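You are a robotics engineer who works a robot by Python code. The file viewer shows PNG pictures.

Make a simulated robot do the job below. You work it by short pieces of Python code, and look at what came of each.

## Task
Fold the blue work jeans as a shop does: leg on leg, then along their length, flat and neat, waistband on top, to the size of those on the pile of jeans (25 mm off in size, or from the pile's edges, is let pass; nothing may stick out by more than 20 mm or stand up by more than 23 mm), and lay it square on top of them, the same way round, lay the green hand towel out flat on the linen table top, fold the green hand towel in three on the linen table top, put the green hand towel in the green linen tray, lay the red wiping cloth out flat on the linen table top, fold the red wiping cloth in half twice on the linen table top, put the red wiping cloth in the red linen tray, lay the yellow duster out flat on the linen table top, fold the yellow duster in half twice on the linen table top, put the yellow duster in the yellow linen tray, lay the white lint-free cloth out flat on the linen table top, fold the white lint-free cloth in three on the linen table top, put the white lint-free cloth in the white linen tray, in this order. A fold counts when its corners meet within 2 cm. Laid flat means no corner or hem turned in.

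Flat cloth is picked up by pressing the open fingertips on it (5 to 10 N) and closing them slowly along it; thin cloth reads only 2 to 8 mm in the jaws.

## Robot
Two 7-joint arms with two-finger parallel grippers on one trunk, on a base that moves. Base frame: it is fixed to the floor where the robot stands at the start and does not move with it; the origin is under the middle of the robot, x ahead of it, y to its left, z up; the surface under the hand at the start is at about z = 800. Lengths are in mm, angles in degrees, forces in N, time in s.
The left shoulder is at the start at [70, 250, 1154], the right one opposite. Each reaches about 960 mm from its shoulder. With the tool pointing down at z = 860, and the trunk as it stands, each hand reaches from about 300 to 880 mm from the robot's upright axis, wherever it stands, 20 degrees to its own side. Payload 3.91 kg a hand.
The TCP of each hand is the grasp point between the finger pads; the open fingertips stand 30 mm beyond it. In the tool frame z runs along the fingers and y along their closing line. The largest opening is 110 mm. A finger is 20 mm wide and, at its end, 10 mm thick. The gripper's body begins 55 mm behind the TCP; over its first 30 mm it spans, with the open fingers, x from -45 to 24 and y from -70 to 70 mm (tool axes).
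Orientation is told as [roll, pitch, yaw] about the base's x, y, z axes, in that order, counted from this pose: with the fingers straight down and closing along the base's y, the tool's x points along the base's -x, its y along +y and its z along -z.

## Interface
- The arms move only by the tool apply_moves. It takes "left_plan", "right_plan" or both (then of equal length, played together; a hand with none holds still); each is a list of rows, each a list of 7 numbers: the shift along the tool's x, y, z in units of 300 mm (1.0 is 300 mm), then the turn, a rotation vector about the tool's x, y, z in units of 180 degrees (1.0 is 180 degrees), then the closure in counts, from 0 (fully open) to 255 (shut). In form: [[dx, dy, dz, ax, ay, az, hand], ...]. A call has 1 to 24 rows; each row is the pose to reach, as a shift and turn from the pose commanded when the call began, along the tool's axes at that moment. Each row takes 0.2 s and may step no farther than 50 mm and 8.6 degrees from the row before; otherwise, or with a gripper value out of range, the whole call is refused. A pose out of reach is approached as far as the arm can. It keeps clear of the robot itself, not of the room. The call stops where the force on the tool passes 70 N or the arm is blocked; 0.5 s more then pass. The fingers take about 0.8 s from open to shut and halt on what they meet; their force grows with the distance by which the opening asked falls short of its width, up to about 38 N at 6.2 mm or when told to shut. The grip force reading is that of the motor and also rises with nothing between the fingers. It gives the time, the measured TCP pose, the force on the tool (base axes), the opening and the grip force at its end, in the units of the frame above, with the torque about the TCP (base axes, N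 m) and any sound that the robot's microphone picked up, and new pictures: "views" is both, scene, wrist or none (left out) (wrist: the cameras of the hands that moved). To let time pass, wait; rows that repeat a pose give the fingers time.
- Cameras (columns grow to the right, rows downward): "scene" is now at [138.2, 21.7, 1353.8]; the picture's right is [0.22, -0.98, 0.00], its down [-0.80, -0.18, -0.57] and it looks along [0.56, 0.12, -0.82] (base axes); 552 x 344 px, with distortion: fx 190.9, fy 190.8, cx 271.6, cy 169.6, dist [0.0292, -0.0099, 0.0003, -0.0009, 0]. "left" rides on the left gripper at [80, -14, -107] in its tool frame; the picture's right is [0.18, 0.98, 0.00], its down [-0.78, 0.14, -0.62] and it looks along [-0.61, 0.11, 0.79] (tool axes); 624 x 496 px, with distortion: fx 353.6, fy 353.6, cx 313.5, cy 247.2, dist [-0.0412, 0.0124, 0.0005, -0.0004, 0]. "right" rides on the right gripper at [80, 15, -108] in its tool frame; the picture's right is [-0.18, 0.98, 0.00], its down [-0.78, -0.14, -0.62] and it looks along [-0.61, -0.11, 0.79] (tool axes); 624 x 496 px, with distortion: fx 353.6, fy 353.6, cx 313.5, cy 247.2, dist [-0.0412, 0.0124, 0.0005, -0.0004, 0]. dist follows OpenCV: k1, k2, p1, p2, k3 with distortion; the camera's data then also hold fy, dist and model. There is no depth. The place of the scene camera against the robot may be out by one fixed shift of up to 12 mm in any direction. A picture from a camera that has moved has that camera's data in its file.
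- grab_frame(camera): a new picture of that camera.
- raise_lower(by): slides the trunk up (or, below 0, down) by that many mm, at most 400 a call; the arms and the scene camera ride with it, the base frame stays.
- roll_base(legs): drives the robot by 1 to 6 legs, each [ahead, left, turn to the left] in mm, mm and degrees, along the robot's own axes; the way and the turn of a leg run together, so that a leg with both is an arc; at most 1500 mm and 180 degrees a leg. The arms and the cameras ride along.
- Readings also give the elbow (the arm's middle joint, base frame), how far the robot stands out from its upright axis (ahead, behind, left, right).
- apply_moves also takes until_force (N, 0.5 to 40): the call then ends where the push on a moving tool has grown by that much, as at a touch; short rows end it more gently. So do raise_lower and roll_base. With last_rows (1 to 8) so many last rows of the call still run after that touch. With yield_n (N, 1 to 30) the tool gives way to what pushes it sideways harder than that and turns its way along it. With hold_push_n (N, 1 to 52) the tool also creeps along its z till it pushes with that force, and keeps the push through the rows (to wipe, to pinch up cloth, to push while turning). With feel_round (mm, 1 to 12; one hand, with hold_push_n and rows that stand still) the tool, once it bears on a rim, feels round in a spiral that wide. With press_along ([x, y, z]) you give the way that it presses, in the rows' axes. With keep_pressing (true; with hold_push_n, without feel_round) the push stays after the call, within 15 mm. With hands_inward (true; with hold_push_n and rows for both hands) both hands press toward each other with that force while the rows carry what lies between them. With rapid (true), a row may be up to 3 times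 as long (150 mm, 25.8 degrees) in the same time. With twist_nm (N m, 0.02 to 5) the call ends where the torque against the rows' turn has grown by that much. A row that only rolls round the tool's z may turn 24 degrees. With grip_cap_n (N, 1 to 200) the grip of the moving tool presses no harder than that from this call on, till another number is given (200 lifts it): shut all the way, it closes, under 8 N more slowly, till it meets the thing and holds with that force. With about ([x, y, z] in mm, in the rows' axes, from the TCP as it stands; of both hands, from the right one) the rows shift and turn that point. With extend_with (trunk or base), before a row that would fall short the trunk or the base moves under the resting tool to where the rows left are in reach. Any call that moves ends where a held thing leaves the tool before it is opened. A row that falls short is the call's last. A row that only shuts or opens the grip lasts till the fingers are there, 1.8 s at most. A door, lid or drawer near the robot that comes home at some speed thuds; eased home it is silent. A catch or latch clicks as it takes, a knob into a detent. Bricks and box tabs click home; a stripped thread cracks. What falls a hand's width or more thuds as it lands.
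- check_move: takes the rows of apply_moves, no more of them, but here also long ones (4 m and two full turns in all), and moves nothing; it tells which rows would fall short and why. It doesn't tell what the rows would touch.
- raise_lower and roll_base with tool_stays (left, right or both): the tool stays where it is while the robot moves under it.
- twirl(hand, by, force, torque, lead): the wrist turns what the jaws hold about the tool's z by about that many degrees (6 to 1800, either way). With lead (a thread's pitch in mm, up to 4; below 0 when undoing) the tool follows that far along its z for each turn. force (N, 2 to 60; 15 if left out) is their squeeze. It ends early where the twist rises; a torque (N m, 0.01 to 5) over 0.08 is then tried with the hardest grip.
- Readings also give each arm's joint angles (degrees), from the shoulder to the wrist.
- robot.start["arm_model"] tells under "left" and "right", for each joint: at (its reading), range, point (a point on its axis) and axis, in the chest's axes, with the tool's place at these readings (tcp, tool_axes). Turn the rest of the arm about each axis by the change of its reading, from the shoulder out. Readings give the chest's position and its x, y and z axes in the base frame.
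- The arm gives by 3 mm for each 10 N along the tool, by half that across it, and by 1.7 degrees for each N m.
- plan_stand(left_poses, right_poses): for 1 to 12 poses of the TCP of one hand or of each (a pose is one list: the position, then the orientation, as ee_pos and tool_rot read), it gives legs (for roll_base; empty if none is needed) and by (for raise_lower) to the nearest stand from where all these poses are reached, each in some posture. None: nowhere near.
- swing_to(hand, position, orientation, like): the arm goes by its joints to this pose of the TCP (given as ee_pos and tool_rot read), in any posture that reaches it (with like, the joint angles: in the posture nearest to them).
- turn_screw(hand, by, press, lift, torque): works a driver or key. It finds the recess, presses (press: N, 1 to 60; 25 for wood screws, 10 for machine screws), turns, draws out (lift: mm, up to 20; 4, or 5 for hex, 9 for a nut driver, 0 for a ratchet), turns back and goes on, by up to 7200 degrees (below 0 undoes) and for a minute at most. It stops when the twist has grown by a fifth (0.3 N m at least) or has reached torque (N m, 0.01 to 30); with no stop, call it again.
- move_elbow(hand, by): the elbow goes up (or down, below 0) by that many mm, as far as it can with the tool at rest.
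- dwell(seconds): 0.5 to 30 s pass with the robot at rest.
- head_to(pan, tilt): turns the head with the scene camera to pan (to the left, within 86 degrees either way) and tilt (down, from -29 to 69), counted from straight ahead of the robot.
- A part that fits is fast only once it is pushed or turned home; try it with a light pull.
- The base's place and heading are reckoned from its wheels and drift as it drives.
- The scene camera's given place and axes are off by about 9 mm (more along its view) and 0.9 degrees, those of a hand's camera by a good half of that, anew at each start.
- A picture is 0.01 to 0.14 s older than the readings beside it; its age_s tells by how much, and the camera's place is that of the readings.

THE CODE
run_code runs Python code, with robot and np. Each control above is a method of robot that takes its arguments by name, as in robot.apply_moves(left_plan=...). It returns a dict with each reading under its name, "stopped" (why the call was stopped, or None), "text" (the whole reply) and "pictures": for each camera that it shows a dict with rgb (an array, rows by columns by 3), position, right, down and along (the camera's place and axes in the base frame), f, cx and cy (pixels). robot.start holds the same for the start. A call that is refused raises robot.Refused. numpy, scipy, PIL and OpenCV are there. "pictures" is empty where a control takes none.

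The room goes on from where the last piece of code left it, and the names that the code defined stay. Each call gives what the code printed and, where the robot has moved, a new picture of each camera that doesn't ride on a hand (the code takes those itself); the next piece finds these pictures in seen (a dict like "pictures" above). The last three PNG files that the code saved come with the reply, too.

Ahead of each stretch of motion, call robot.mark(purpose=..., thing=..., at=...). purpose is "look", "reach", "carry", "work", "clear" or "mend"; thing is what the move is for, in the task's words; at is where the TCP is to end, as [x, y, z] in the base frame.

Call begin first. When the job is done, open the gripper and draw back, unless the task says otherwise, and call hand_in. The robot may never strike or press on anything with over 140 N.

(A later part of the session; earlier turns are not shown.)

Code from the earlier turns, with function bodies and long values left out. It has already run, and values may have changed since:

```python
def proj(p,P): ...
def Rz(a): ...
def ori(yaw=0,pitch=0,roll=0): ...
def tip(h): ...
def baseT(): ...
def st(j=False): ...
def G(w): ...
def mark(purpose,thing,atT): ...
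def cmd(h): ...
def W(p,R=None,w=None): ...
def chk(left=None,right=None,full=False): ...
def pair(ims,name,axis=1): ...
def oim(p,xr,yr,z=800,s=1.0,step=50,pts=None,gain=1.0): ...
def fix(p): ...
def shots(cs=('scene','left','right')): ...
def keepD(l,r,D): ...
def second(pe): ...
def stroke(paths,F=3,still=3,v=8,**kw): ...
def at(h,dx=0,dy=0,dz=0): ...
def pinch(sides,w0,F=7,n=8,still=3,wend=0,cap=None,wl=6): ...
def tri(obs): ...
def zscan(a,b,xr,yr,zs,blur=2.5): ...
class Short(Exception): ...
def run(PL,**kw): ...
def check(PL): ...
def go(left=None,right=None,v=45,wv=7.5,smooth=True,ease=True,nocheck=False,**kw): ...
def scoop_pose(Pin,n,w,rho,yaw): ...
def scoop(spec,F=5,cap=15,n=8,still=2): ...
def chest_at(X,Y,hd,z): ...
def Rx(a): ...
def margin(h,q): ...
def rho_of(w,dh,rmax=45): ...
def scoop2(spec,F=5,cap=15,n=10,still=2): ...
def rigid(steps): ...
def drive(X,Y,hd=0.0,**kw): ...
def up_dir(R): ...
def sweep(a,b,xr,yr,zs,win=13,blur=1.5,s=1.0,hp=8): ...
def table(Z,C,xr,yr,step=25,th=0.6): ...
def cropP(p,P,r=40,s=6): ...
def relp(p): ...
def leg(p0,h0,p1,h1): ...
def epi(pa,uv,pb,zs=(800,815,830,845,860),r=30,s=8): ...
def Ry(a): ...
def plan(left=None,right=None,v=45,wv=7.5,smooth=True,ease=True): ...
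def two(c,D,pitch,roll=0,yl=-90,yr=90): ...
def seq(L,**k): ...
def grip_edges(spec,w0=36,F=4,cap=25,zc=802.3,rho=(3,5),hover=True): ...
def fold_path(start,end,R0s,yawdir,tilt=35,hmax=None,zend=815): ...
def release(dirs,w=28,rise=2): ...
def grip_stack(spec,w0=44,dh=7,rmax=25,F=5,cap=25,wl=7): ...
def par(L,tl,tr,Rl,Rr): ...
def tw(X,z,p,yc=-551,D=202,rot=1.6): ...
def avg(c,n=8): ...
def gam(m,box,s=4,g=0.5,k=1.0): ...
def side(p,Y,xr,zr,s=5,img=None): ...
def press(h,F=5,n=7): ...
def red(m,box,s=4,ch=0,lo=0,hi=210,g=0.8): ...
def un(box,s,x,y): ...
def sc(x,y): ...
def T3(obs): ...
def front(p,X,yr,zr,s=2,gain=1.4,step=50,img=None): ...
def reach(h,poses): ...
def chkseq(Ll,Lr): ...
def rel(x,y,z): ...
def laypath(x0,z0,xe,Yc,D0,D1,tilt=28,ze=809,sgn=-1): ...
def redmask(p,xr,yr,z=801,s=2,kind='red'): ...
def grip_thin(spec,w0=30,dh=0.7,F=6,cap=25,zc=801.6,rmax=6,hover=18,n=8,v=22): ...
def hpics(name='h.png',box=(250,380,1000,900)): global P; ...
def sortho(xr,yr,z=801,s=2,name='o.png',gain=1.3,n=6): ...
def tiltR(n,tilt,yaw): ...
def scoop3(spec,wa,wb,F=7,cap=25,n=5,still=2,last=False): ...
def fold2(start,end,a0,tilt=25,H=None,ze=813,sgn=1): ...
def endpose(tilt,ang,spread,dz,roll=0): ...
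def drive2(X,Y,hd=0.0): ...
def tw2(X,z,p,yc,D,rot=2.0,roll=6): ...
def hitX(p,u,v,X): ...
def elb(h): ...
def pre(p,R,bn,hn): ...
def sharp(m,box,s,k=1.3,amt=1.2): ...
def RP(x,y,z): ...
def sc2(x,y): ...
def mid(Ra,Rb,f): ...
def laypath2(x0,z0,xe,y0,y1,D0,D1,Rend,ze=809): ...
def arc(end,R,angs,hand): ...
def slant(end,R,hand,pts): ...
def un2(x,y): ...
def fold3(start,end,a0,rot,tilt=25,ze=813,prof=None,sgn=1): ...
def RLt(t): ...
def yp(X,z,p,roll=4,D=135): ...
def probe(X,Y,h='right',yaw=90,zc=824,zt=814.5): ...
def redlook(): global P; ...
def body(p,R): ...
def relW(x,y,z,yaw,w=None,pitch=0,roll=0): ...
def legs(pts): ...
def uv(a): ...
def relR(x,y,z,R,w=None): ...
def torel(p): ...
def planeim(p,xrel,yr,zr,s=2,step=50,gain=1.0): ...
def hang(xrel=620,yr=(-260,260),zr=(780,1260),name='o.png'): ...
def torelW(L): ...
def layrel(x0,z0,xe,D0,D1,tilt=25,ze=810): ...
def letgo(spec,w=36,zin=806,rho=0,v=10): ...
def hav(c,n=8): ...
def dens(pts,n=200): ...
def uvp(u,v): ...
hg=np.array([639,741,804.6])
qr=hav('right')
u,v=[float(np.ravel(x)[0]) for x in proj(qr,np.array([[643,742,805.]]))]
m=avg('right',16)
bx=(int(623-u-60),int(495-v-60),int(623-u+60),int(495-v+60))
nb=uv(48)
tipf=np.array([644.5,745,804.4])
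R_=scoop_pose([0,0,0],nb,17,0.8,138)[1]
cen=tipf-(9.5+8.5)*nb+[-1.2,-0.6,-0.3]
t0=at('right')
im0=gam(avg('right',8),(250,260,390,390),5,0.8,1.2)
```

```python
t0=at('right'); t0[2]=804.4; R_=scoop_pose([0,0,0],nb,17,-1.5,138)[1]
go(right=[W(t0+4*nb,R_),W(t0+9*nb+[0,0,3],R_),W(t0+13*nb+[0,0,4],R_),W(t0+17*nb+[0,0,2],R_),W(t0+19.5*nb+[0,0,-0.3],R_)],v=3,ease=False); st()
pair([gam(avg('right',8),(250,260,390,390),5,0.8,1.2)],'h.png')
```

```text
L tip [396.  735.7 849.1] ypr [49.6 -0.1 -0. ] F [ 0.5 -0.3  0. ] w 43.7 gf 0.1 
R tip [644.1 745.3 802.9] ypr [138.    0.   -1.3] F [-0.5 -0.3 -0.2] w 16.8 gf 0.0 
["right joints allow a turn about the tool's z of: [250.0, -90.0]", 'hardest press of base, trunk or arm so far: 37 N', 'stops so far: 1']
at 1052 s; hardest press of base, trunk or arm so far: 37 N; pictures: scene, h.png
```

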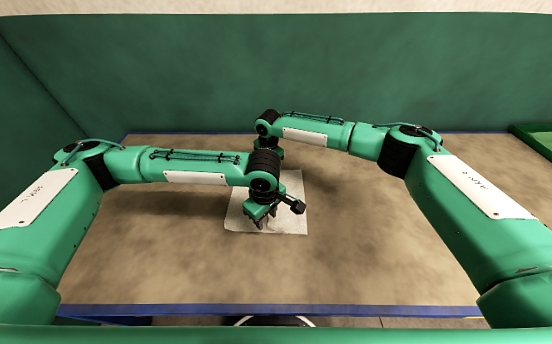

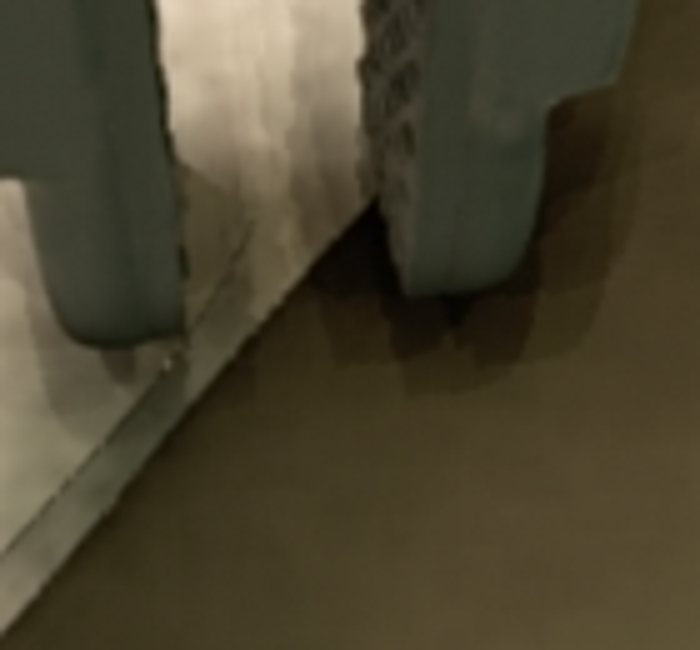

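```python
press('right',28,22)
p_=tip('right')
go(right=[W([p_[0],p_[1],812]),W([p_[0]+3,p_[1]+4,832])],v=12); st()
qr=hav('right')
pair([gam(avg('right',12),(230,260,390,400),5,0.8,1.2),oim(qr,(580,690),(690,800),802.5,6.4,10)],'h.png')
```

```text
right tip [645.36 746.51 800.4 ] F [-0.5 -3.  27.5]
L tip [394.9 735.  851.3] ypr [49.6 -0.2 -0.1] F [-0.5 -0.3  0.4] w 43.7 gf 0.0 
R tip [645.4 746.5 800.4] ypr [ 1.38e+02  1.00e-01 -8.00e-01] F [-1.1 -2.8 27.5] w 17.3 gf 1.7 
["right joints allow a turn about the tool's z of: [250.0, -90.0]", 'hardest press of base, trunk or arm so far: 37 N', 'stops so far: 1']
L tip [395.2 735.5 849.8] ypr [49.6 -0.1 -0. ] F [-0.8 -0.4  0.4] w 43.7 gf 0.1 
R tip [647.6 749.5 828.7] ypr [138.    0.   -1.4] F [0.5 0.  0. ] w 16.9 gf 0.0 
["right joints allow a turn about the tool's z of: [250.0, -90.0]", 'hardest press of base, trunk or arm so far: 37 N', 'stops so far: 1']
at 1058 s; hardest press of base, trunk or arm so far: 37 N; pictures: scene, h.png
```

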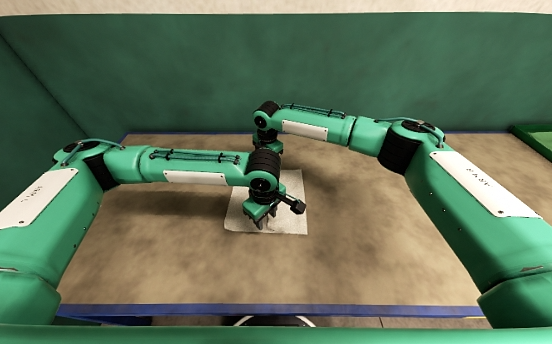

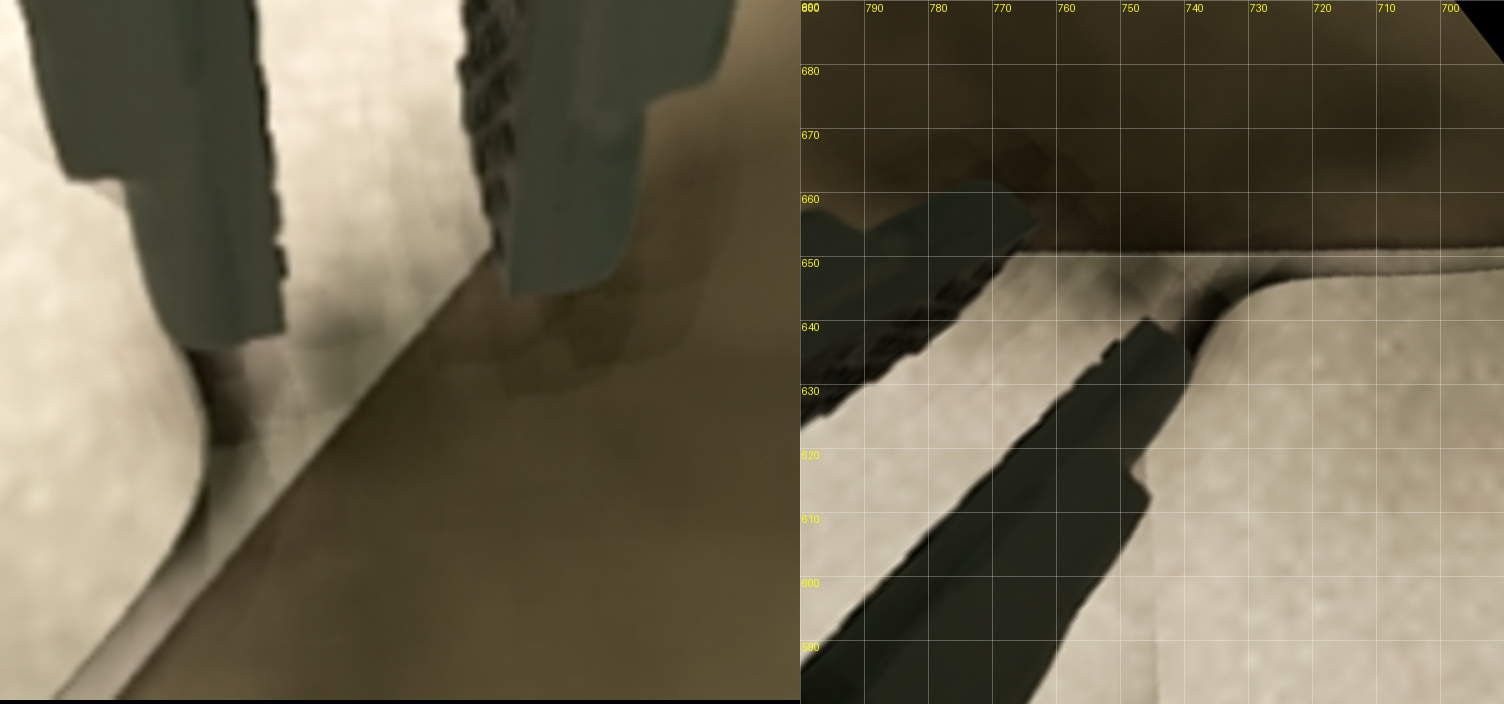

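```python
tipf=np.array([647.5,745.5,803.6])
t1,R1=scoop_pose(tipf-21*nb,nb,24,-2,138); t2,R2=scoop_pose(tipf-15.5*nb+[0,0,-0.4],nb,24,-2,138)
mark('mend','white lint-free cloth',t2+[0,0,30])
go(right=[W(t1+[0,0,18],R1,24),W(t1+[0,0,1],R1,24),W(t2,R2,24)],v=8,ease=False)
im0=gam(avg('right',6),(250,260,390,390),5,0.8,1.2)
r=scoop3({'right':(nb,-0.6,10,138)},24,0,F=3,cap=200,n=4,still=2,last=True); st()
pair([im0,gam(avg('right',8),(250,260,390,390),5,0.8,1.2)],'h.png')
```

```text
L tip [395.  735.5 849.6] ypr [49.6 -0.1 -0. ] F [ 0.3 -0.3  0. ] w 43.7 gf 0.1 
R tip [637.8 736.7 802. ] ypr [137.9  -0.2  -4.1] F [-0.8  0.4  3.3] w 2.0 gf 0.9 
["right joints allow a turn about the tool's z of: [250.0, -100.0]", 'hardest press of base, trunk or arm so far: 37 N', 'stops so far: 1']
at 1061 s; hardest press of base, trunk or arm so far: 37 N; pictures: scene, h.png
```

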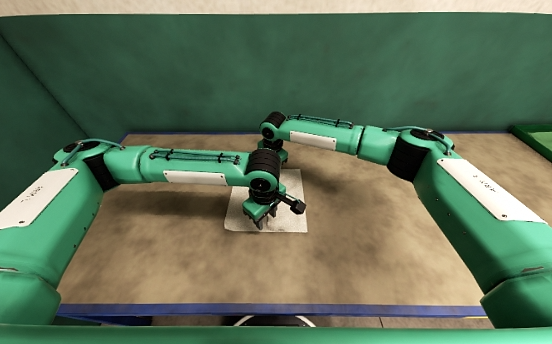

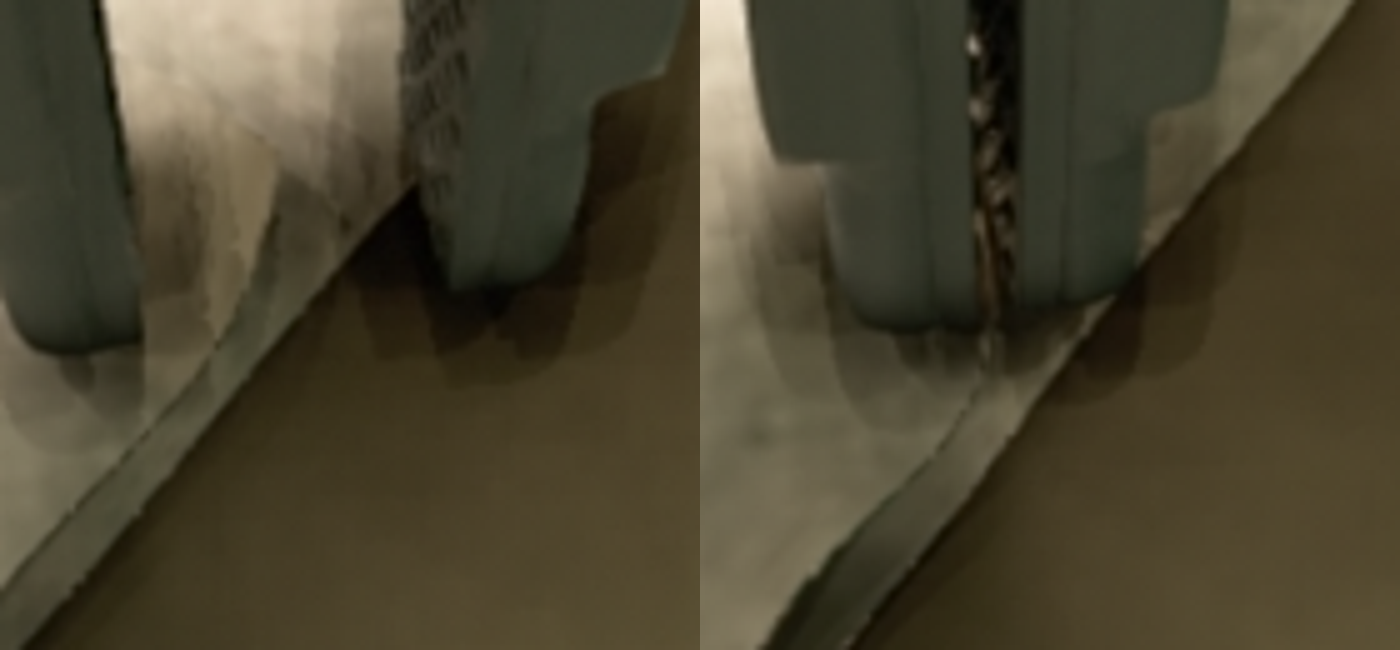

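```python
p_,R_=cmd('right'); r=run({'right':[(p_,R_,255.)]*2},grip_cap_n=200); st()
p0=tip('right'); p0[2]=803; D=90
def Rt(t): return scoop_pose([0,0,0],nb,0,t,138)[1]
back=[W(p0-f*D*nb+[0,0,g*D],Rt(t)) for f,g,t in [(0.05,0.07,-4),(0.25,0.27,-4),(0.5,0.47,0),(0.75,0.28,5),(0.93,0.1,10),(1,0.035,12)]]
mark('mend','white lint-free cloth',back[-1][0]+[0,0,30])
go(right=back[:3],v=12,ease=True); st()
pair([gam(avg('right',6),(150,200,480,480),3,0.8,1.2)],'h.png')
```

```text
L tip [395.1 735.6 849.6] ypr [49.6 -0.1 -0. ] F [-0.1  0.6  0. ] w 43.7 gf 0.1 
R tip [637.9 736.6 802. ] ypr [137.9  -0.2  -4.1] F [0.7 0.2 2.7] w 2.0 gf 1.4 
["right joints allow a turn about the tool's z of: [250.0, -100.0]", 'hardest press of base, trunk or arm so far: 37 N', 'stops so far: 1']
L tip [395.3 735.4 849.6] ypr [49.6 -0.1 -0. ] F [ 0.2 -0.4 -0.5] w 43.7 gf 0.0 
R tip [607.1 702.4 843.8] ypr [138.1   0.4  -0.2] F [ 0.  -0.9  0.6] w 2.0 gf 1.3 
["right joints allow a turn about the tool's z of: [250.0, -100.0]", 'hardest press of base, trunk or arm so far: 37 N', 'stops so far: 1']
at 1064 s; hardest press of base, trunk or arm so far: 37 N; pictures: scene, h.png
```

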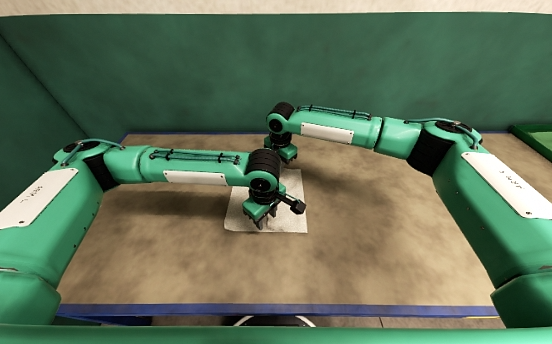

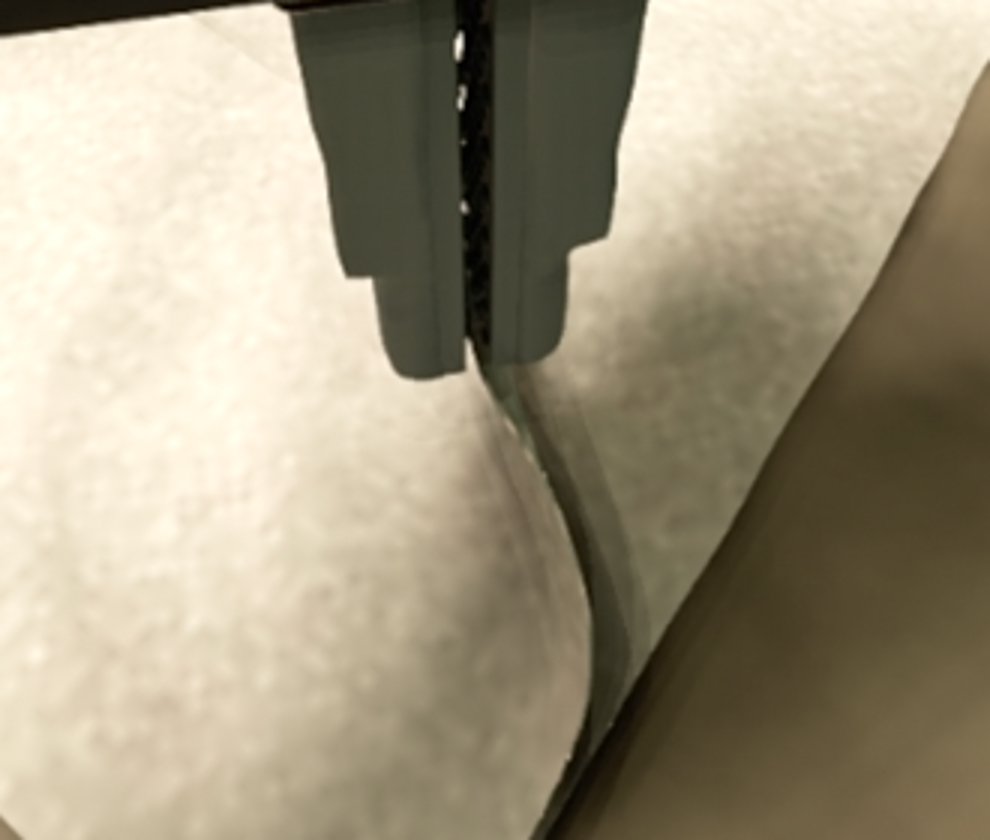

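```python
go(right=back[3:],v=12,ease=True)
press('right',3,5)
pair([gam(avg('right',6),(150,200,480,480),3,0.8,1.2)],'h.png')
```

```text
right tip [578.81 669.94 804.44] F [-0.7  0.6  4.2]
L tip [395.  735.4 849.7] ypr [49.6 -0.2  0. ] F [-0.1  0.1 -0.5] w 43.7 gf 0.2 
R tip [578.8 669.9 804.4] ypr [1.379e+02 1.000e-01 1.190e+01] F [-0.6  0.7  4.2] w 2.0 gf 0.7 
["right joints allow a turn about the tool's z of: [250.0, -100.0]", 'hardest press of base, trunk or arm so far: 37 N', 'stops so far: 1']
at 1067 s; hardest press of base, trunk or arm so far: 37 N; pictures: scene, h.png
```

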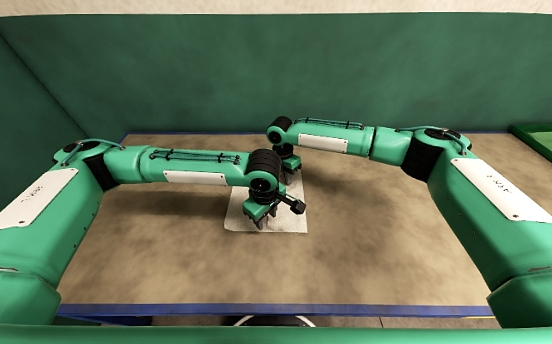

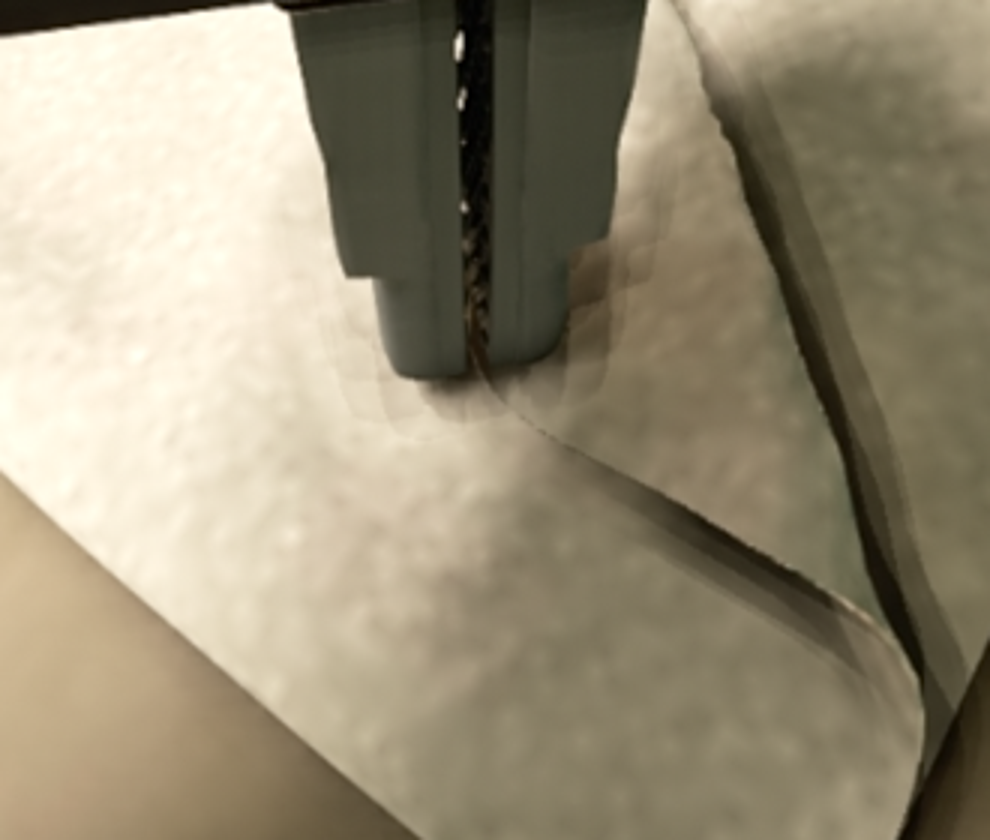

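```python
fw=[W(p0-f*D*nb+[0,0,g*D],Rt(t)) for f,g,t in [(0.94,0.09,10),(0.75,0.28,10),(0.5,0.47,14),(0.25,0.3,26),(0.05,0.15,36)]]+[W(p0+[0.5,0,9],Rt(38))]
chk(None,fw)
mark('mend','white lint-free cloth',fw[-1][0]+18*nb+[0,0,24])
go(right=fw,v=12,wv=6); st()
im0=gam(avg('right',6),(200,220,440,430),3,0.8,1.2)
letgo({'right':(nb,138,38)},w=30,zin=810,rho=8)
go(right=[W(at('right',0,0,14),None,34),W(at('right',4,18,28),ori(140),46)],v=18); st()
qr=hav('right')
pair([im0,gam(avg('right',12),(190,250,370,400),4,0.8,1.2),oim(qr,(600,690),(700,780),802.5,6,10)],'h.png')
```

```text
6 rows; right hand would fall short: row 6 (row 6: joint 2 at its end (1 is at the shoulder); short by 11.0 mm and 3.0 degrees; no clear posture reaches the last pose from here; it does with the base 100.0 mm ahead and 0.0 to the left; it does with the tool turned by [26.0, -15.0, 0.0] degrees about the base axes; with extend_with the robot looks for a place from which the rows are in reach)
Traceback (most recent call last):
  File "code400", line 4, in <module>
    go(right=fw,v=12,wv=6); st()
    ~~^^^^^^^^^^^^^^^^^^^^
  File "code32", line 9, in go
    if 'every row is in reach' not in t: raise Short('NOT MOVED: '+t)
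                                         ^^^^^^^^^^^^^^^^^^^^^^^^^^^^
Short: NOT MOVED: right hand would fall short: row 12, 13 (row 12: joint 2 at its end (1 is at the shoulder); short by 6.0 mm and 2.0 degrees; no clear posture reaches the last pose from here; it does with the base 100.0 mm ahead and 0.0 to the left; it does with the tool turned by [26.0, -15.0, 0.0] degrees about the base axes; with extend_with the robot looks for a place from which the rows are in reach)
at 1067 s; hardest press of base, trunk or arm so far: 37 N; pictures: scene
```

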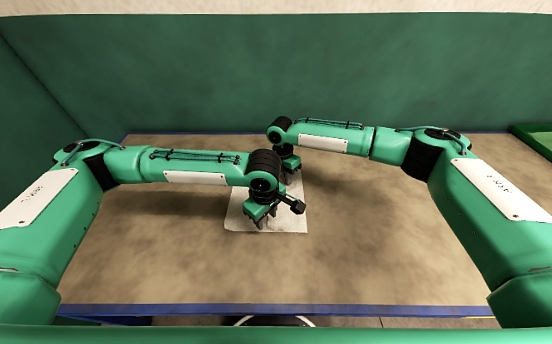

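```python
fw=[W(p0-f*D*nb+[0,0,g*D],Rt(t)) for f,g,t in [(0.94,0.09,10),(0.75,0.28,10),(0.5,0.47,13),(0.25,0.3,21),(0.06,0.18,27)]]+[W(p0+[0.5,0,12],Rt(28))]
go(right=fw,v=12,wv=6); st()
im0=gam(avg('right',6),(200,220,440,430),3,0.8,1.2)
letgo({'right':(nb,138,28)},w=30,zin=813,rho=8)
go(right=[W(at('right',0,0,12),None,34),W(at('right',4,18,24),ori(140),46)],v=18); st()
qr=hav('right')
pair([im0,gam(avg('right',12),(190,250,370,400),4,0.8,1.2),oim(qr,(600,690),(700,780),802.5,6,10)],'h.png')
```

```text
L tip [395.2 735.8 849.6] ypr [49.6 -0.1 -0.1] F [-0.8 -0.1  0.3] w 43.7 gf 0.0 
R tip [635.8 736.4 814.7] ypr [ 1.382e+02 -1.000e-01  2.820e+01] F [-0.6 -0.3  0. ] w 2.0 gf 1.3 
["right joints allow a turn about the tool's z of: [260.0, -80.0]", 'hardest press of base, trunk or arm so far: 37 N', 'stops so far: 1']
L tip [395.2 735.7 849.6] ypr [49.6 -0.1 -0. ] F [ 1.2  0.4 -0.4] w 43.7 gf 0.1 
R tip [649.9 765.1 834.9] ypr [1.4e+02 1.0e-01 1.0e-01] F [0.2 0.6 0.1] w 46.6 gf 0.0 
["right joints allow a turn about the tool's z of: [250.0, -90.0]", 'hardest press of base, trunk or arm so far: 37 N', 'stops so far: 1']
at 1073 s; hardest press of base, trunk or arm so far: 37 N; pictures: scene, h.png
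```

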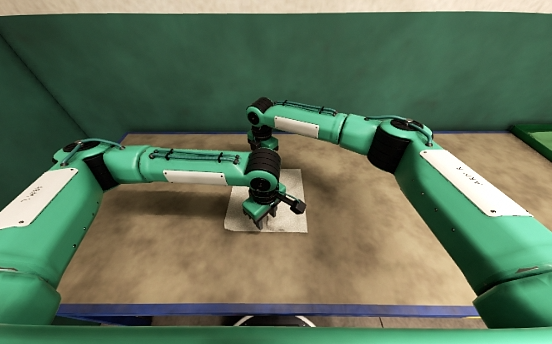

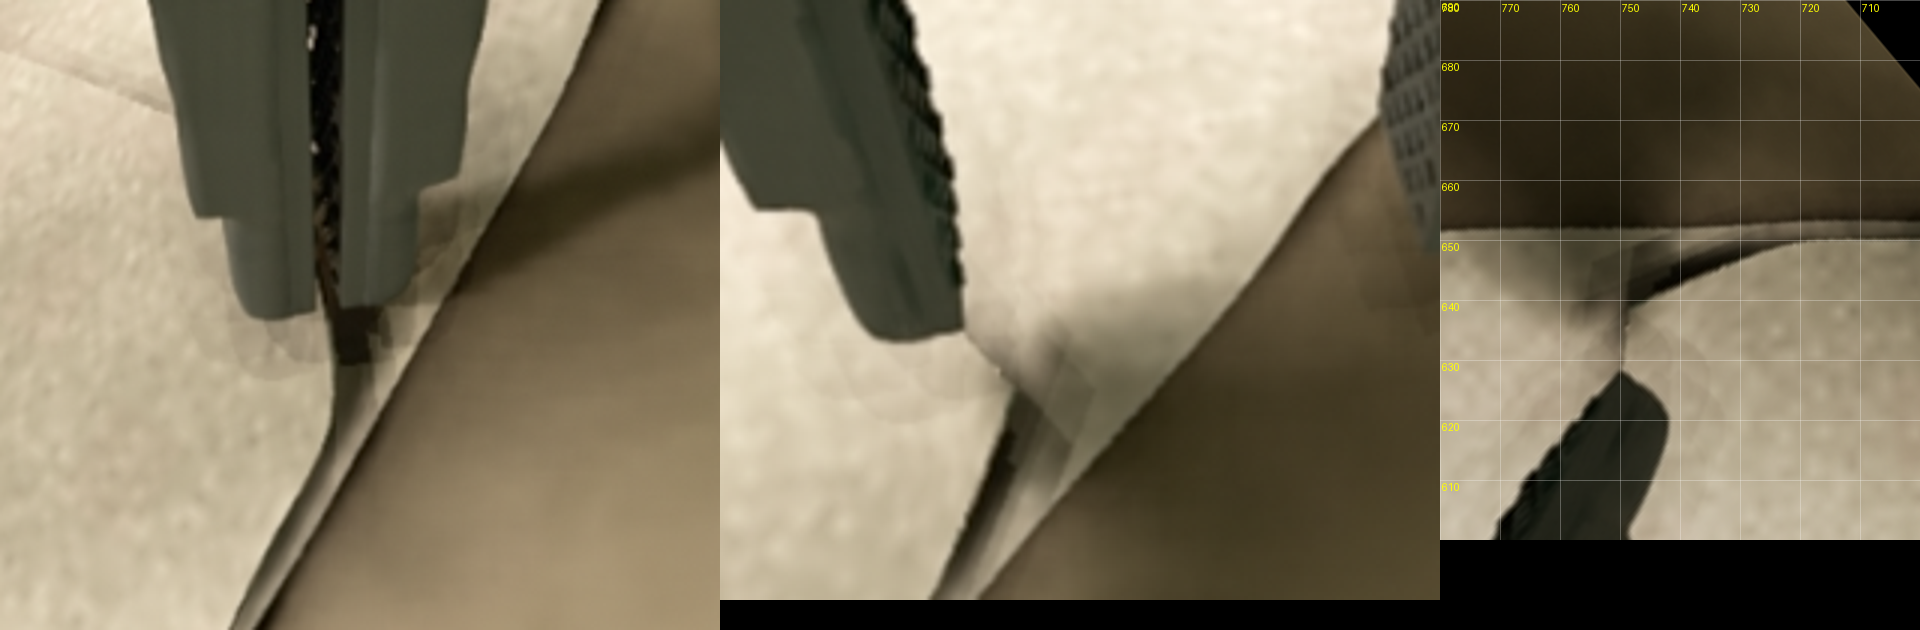

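```python
t2,R2=scoop_pose(np.array([650,749,803.6])-17*nb,nb,40,-3,138)
go(right=[W(t2+[1,2,20],R2,40),W(t2,R2,40)],v=16,ease=False); press('right',4,5)
go(right=[W(at('right',0,0,18)),W(at('right',4,12,40),ori(138),46)],v=22)
qr=hav('right'); im0=oim(qr,(600,690),(700,780),802.5,6,10)
mark('reach','white lint-free cloth',[640,872,872])
r=drive(-18,800,2.8); print(baseT())
st(True)
q=sortho((340,720),(560,940),802,2.5,'o.png',gain=1.0)
ql=hav('left'); qr=hav('right')
pair([im0,oim(ql,(360,470),(800,910),801.5,6,10),oim(qr,(580,690),(800,910),801.5,6,10)],'h.png')
```

```text
right tip [653.36 752.34 804.04] F [ 0.6 -0.7  5.1]
L tip [395.  735.5 849.6] ypr [49.6 -0.1 -0. ] F [-0.6  0.  -0.9] w 43.7 gf 0.1 
R tip [653.4 752.3 804. ] ypr [ 1.382e+02 -1.000e-01 -2.800e+00] F [ 0.5 -0.8  5.1] w 39.8 gf 0.8 
["right joints allow a turn about the tool's z of: [250.0, -90.0]", 'hardest press of base, trunk or arm so far: 37 N', 'stops so far: 1']
(array([-16.30878964, 799.70469136]), 2.5999999999999996, array([ -13.68828339,  797.46349816, 1155.6       ]), np.float64(2.804171121275828))
L tip [394.5 843.4 850.5] ypr [49.6 -0.1  0.1] F [ 0.6 -0.2 -0.3] w 43.7 gf 0.1 [ 75  24 -89 121  76 -92 143]
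R tip [657.8 870.8 841.1] ypr [137.7  -0.4  -0.3] F [-0.7 -1.   0.1] w 45.5 gf 0.0 [ 81   5 -89  64  81 -86 -76]
['hardest press of base, trunk or arm so far: 37 N', 'stops so far: 1']
at 1078 s; hardest press of base, trunk or arm so far: 37 N; pictures: scene, o.png, h.png
```

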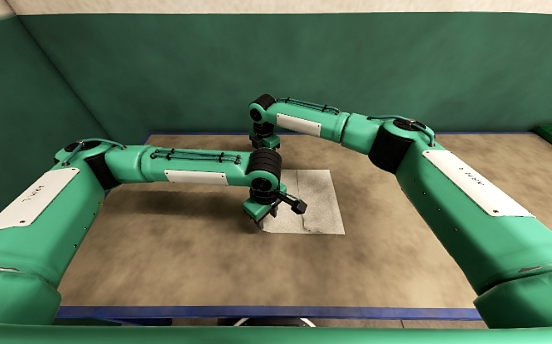

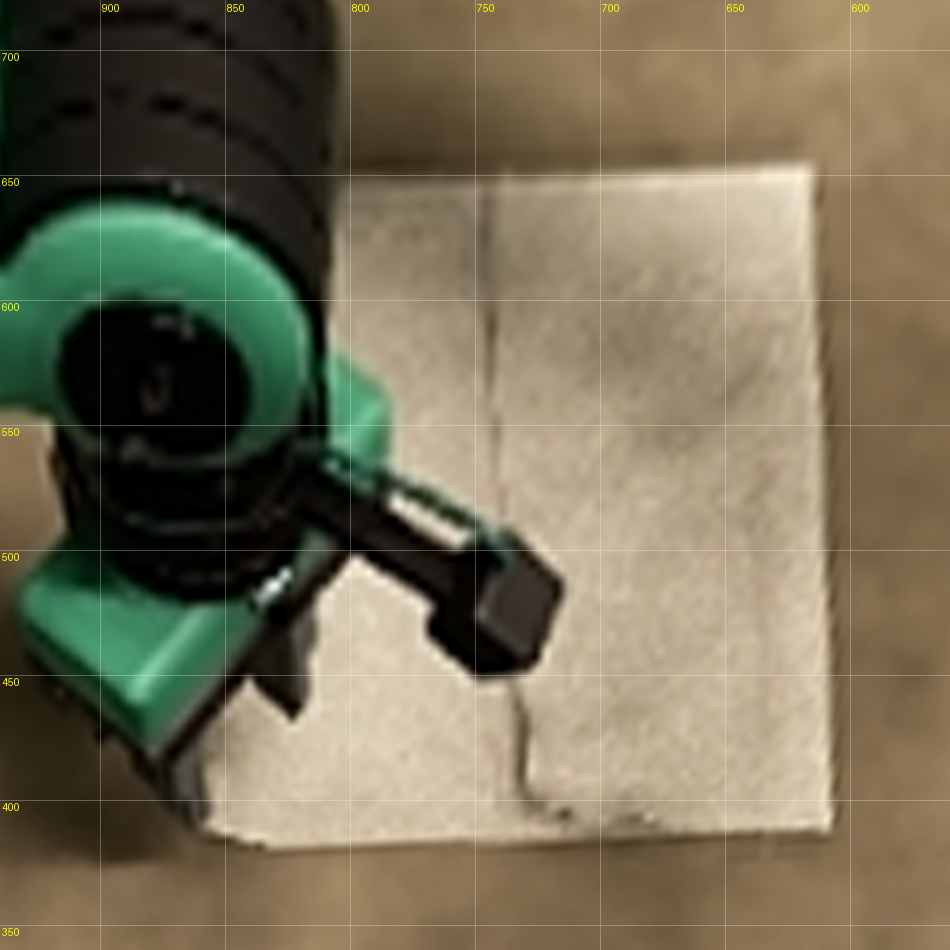

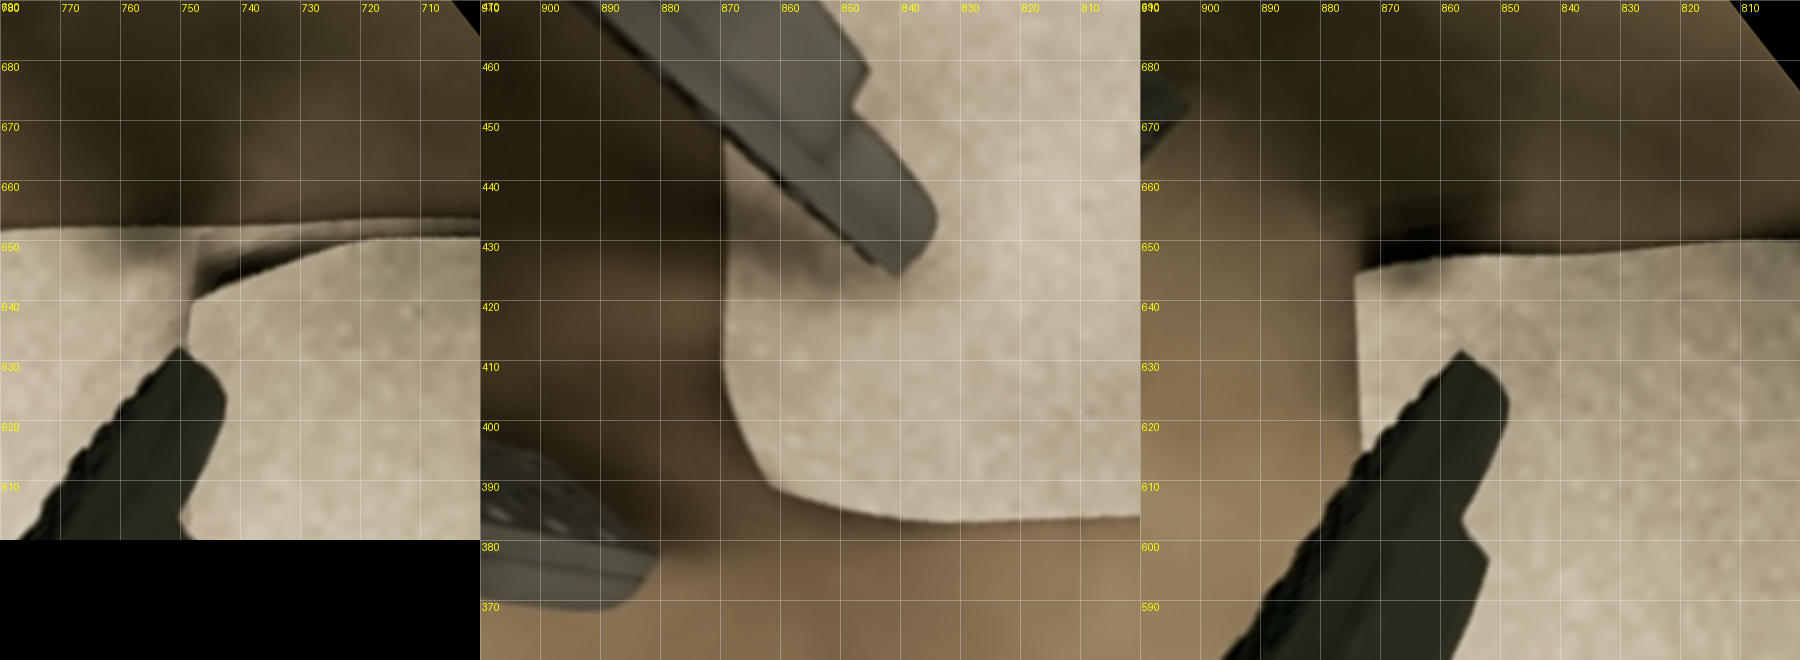

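```python
ql=hav('left',12)
u,v=[float(np.ravel(x)[0]) for x in proj(ql,np.array([[390,860,805.]]))]
m=avg('left',16); bx=(int(623-u-45),int(495-v-45),int(623-u+45),int(495-v+45))
pair([oim(ql,(360,520),(680,890),802,5,10),gam(m,bx,8,1.2,1.15)],'h.png')
```

```text
at 1078 s; hardest press of base, trunk or arm so far: 37 N; pictures: h.png
```

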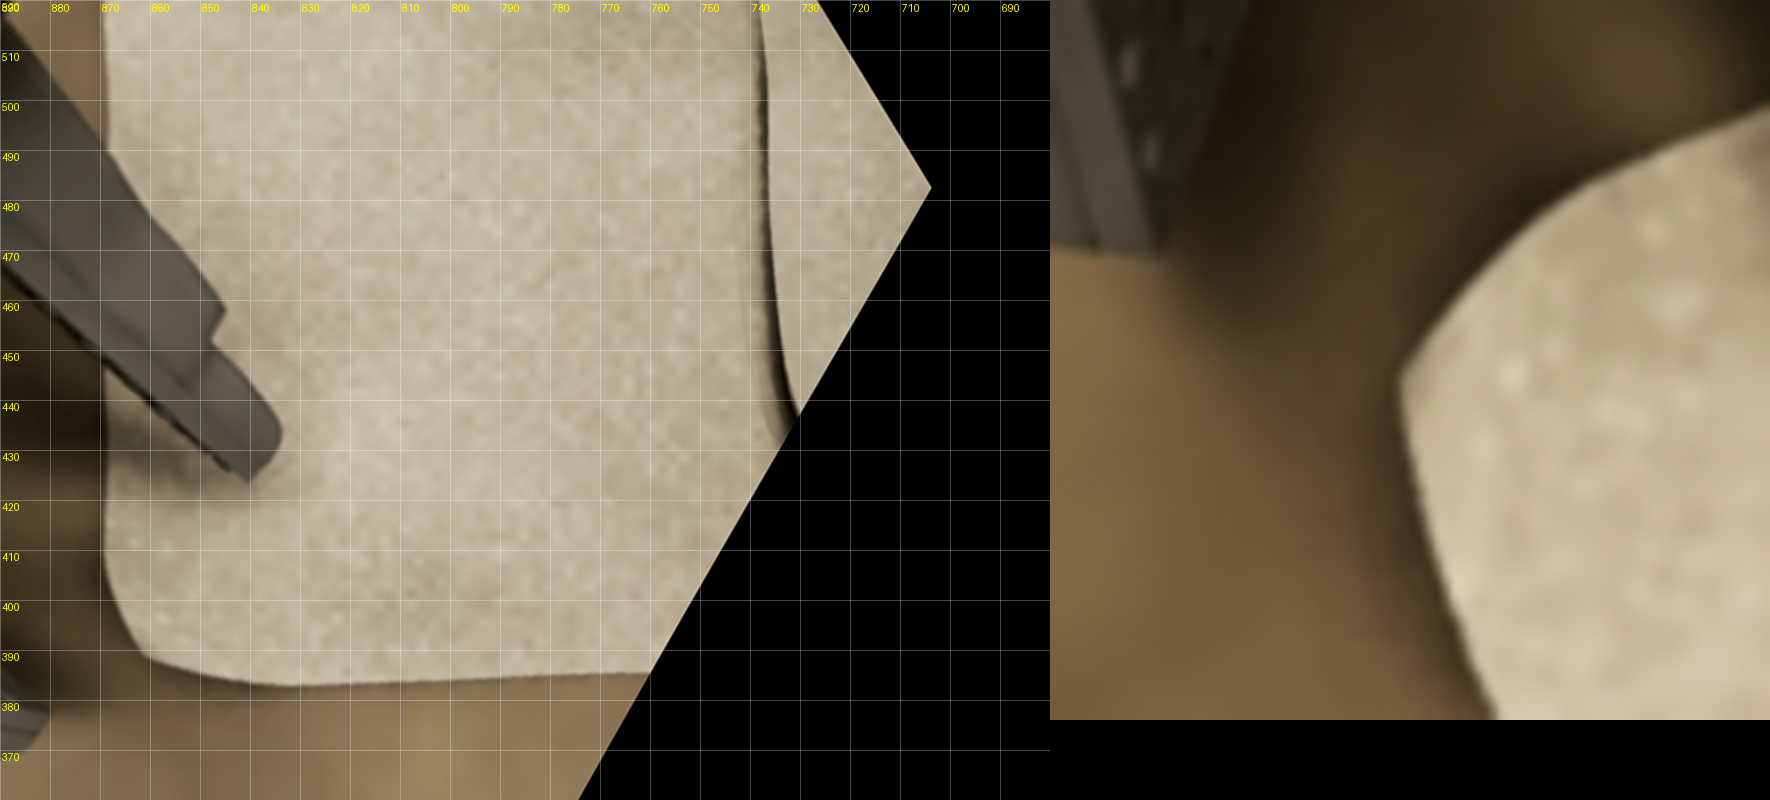

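```python
nl=uv(91.5); nr=uv(46.5)
FL=np.array([647,873,802.6])
tR,RR=scoop_pose(FL-27*nr,nr,40,rho_of(40,0.3),136.5)
tL,RL=scoop_pose(np.array([413,869,802.6])-25*nl,nl,40,rho_of(40,0.3),1.5)
mark('reach','white lint-free cloth',tL+[0,0,30])
go(left=[W(tL+[0,0,34],RL,40)],right=[W(tR+[0,0,24],RR,40)],v=25); st()
ql=hav('left',12); qr=hav('right')
pair([oim(ql,(360,480),(680,900),802,5,10),oim(qr,(590,690),(810,910),801.5,6,10)],'h.png')
gam(avg('left',12),(120,230,624,470),3,1.1,1.15).save('z.png')
```

```text
L tip [413.9 867.1 836. ] ypr [ 1.3  0.  -0.4] F [ 0.2  0.2 -0.7] w 40.8 gf 0.1 
R tip [639.8 869.3 826.6] ypr [136.4   0.    0.5] F [-0.2  0.  -0.1] w 40.6 gf 0.0 
["left joints allow a turn about the tool's z of: [260.0, -90.0]", "right joints allow a turn about the tool's z of: [250.0, -90.0]", 'hardest press of base, trunk or arm so far: 37 N', 'stops so far: 1']
at 1081 s; hardest press of base, trunk or arm so far: 37 N; pictures: scene, h.png, z.png
```

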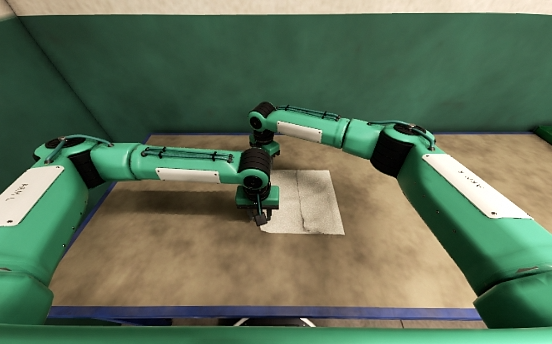

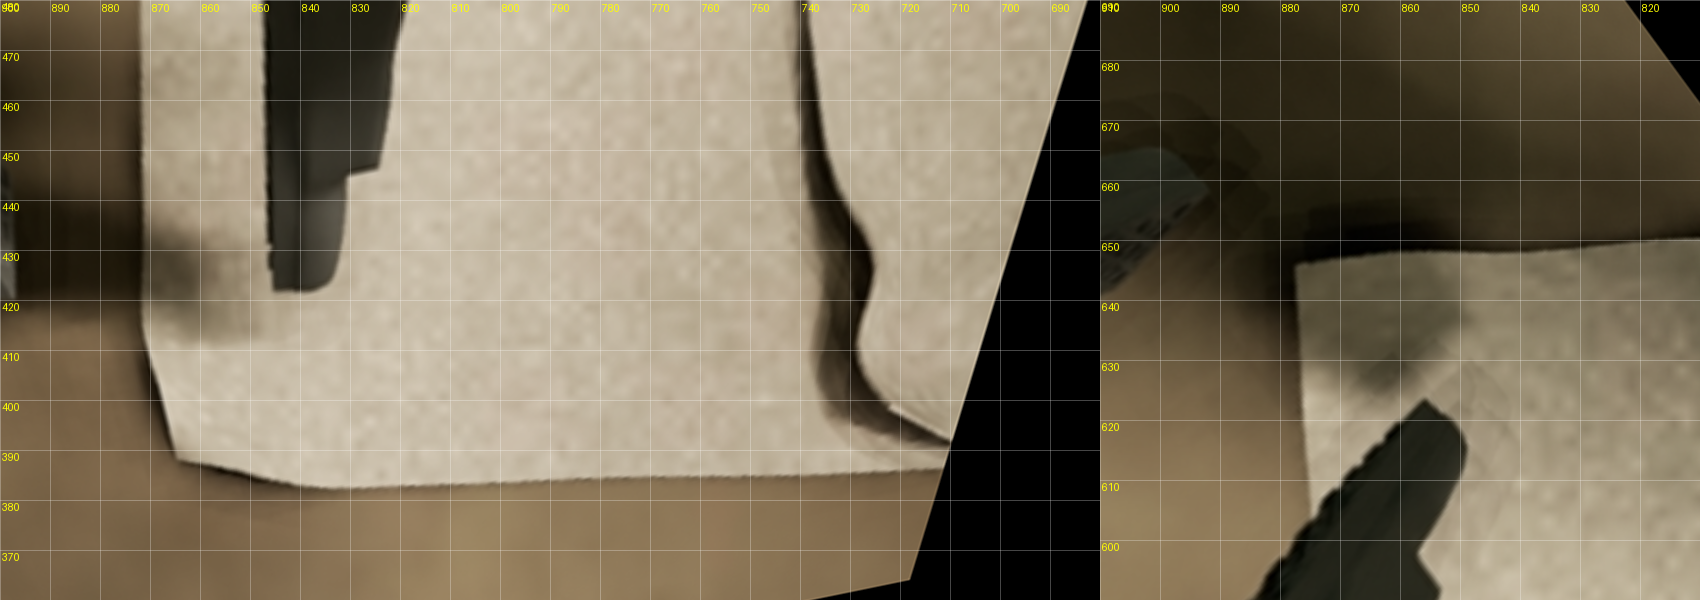

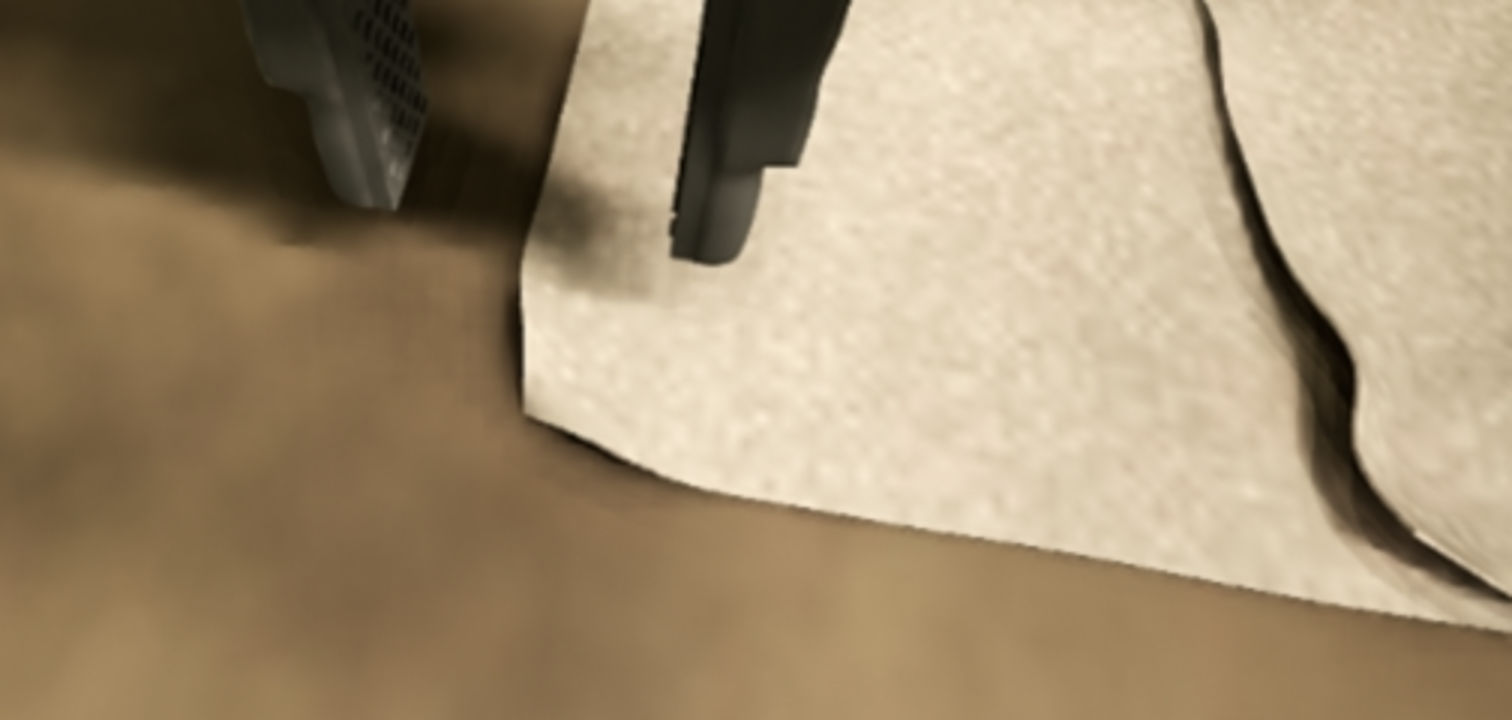

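```python
tL,RL=scoop_pose(np.array([420,871,802.6])-29*nl,nl,24.5,0,1.5)
FL=np.array([647,876,802.6]); tR,RR=scoop_pose(FL-27*nr,nr,40,rho_of(40,0.3),136.5)
go(left=[W(tL+[0,0,14],RL,24.5),W(tL,RL,24.5)],right=[W(tR+[0,0,12],RR,40),W(tR,RR,40)],v=16,ease=False)
def scoop4(spec,F=7,n=6,still=4):
    "spec: hand -> (n,dh,yaw,w0)"
    PL={}
    for h,(nn,dh,yaw,wa) in spec.items():
        t0,_=scoop_pose([0,0,0],nn,wa,rho_of(wa,dh,10),yaw); Pin=at(h)-t0; L=[]
        for i in [0]*still+list(range(1,n+1))+[n]:
            w=wa*(1-i/n); we=max(w,3)
            t,R=scoop_pose(Pin,nn,we,rho_of(we,dh,10),yaw); L.append((t-30*R[:,2],R,G(w)))
        PL[h]=L
    return run(PL,grip_cap_n=200,hold_push_n=F)
r=scoop4({'left':(nl,0.0,1.5,24.5),'right':(nr,0.3,136.5,40)}); st()
pair([gam(avg('left',8),(180,220,420,460),3,0.9,1.1),gam(avg('right',8),(210,220,450,460),3,0.7,1.2)],'h.png')
```

```text
L tip [421.  843.5 802.3] ypr [ 1.  -0.3  0. ] F [-0.   0.4  5.4] w 0.0 gf 12.4 
R tip [630.5 859.3 801.8] ypr [137.1   0.3   1.3] F [0.2 1.1 5.5] w 0.0 gf 29.4 
["left joints allow a turn about the tool's z of: [260.0, -90.0]", "right joints allow a turn about the tool's z of: [250.0, -100.0]", 'hardest press of base, trunk or arm so far: 37 N', 'stops so far: 1']
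at 1084 s; hardest press of base, trunk or arm so far: 37 N; pictures: scene, h.png
```

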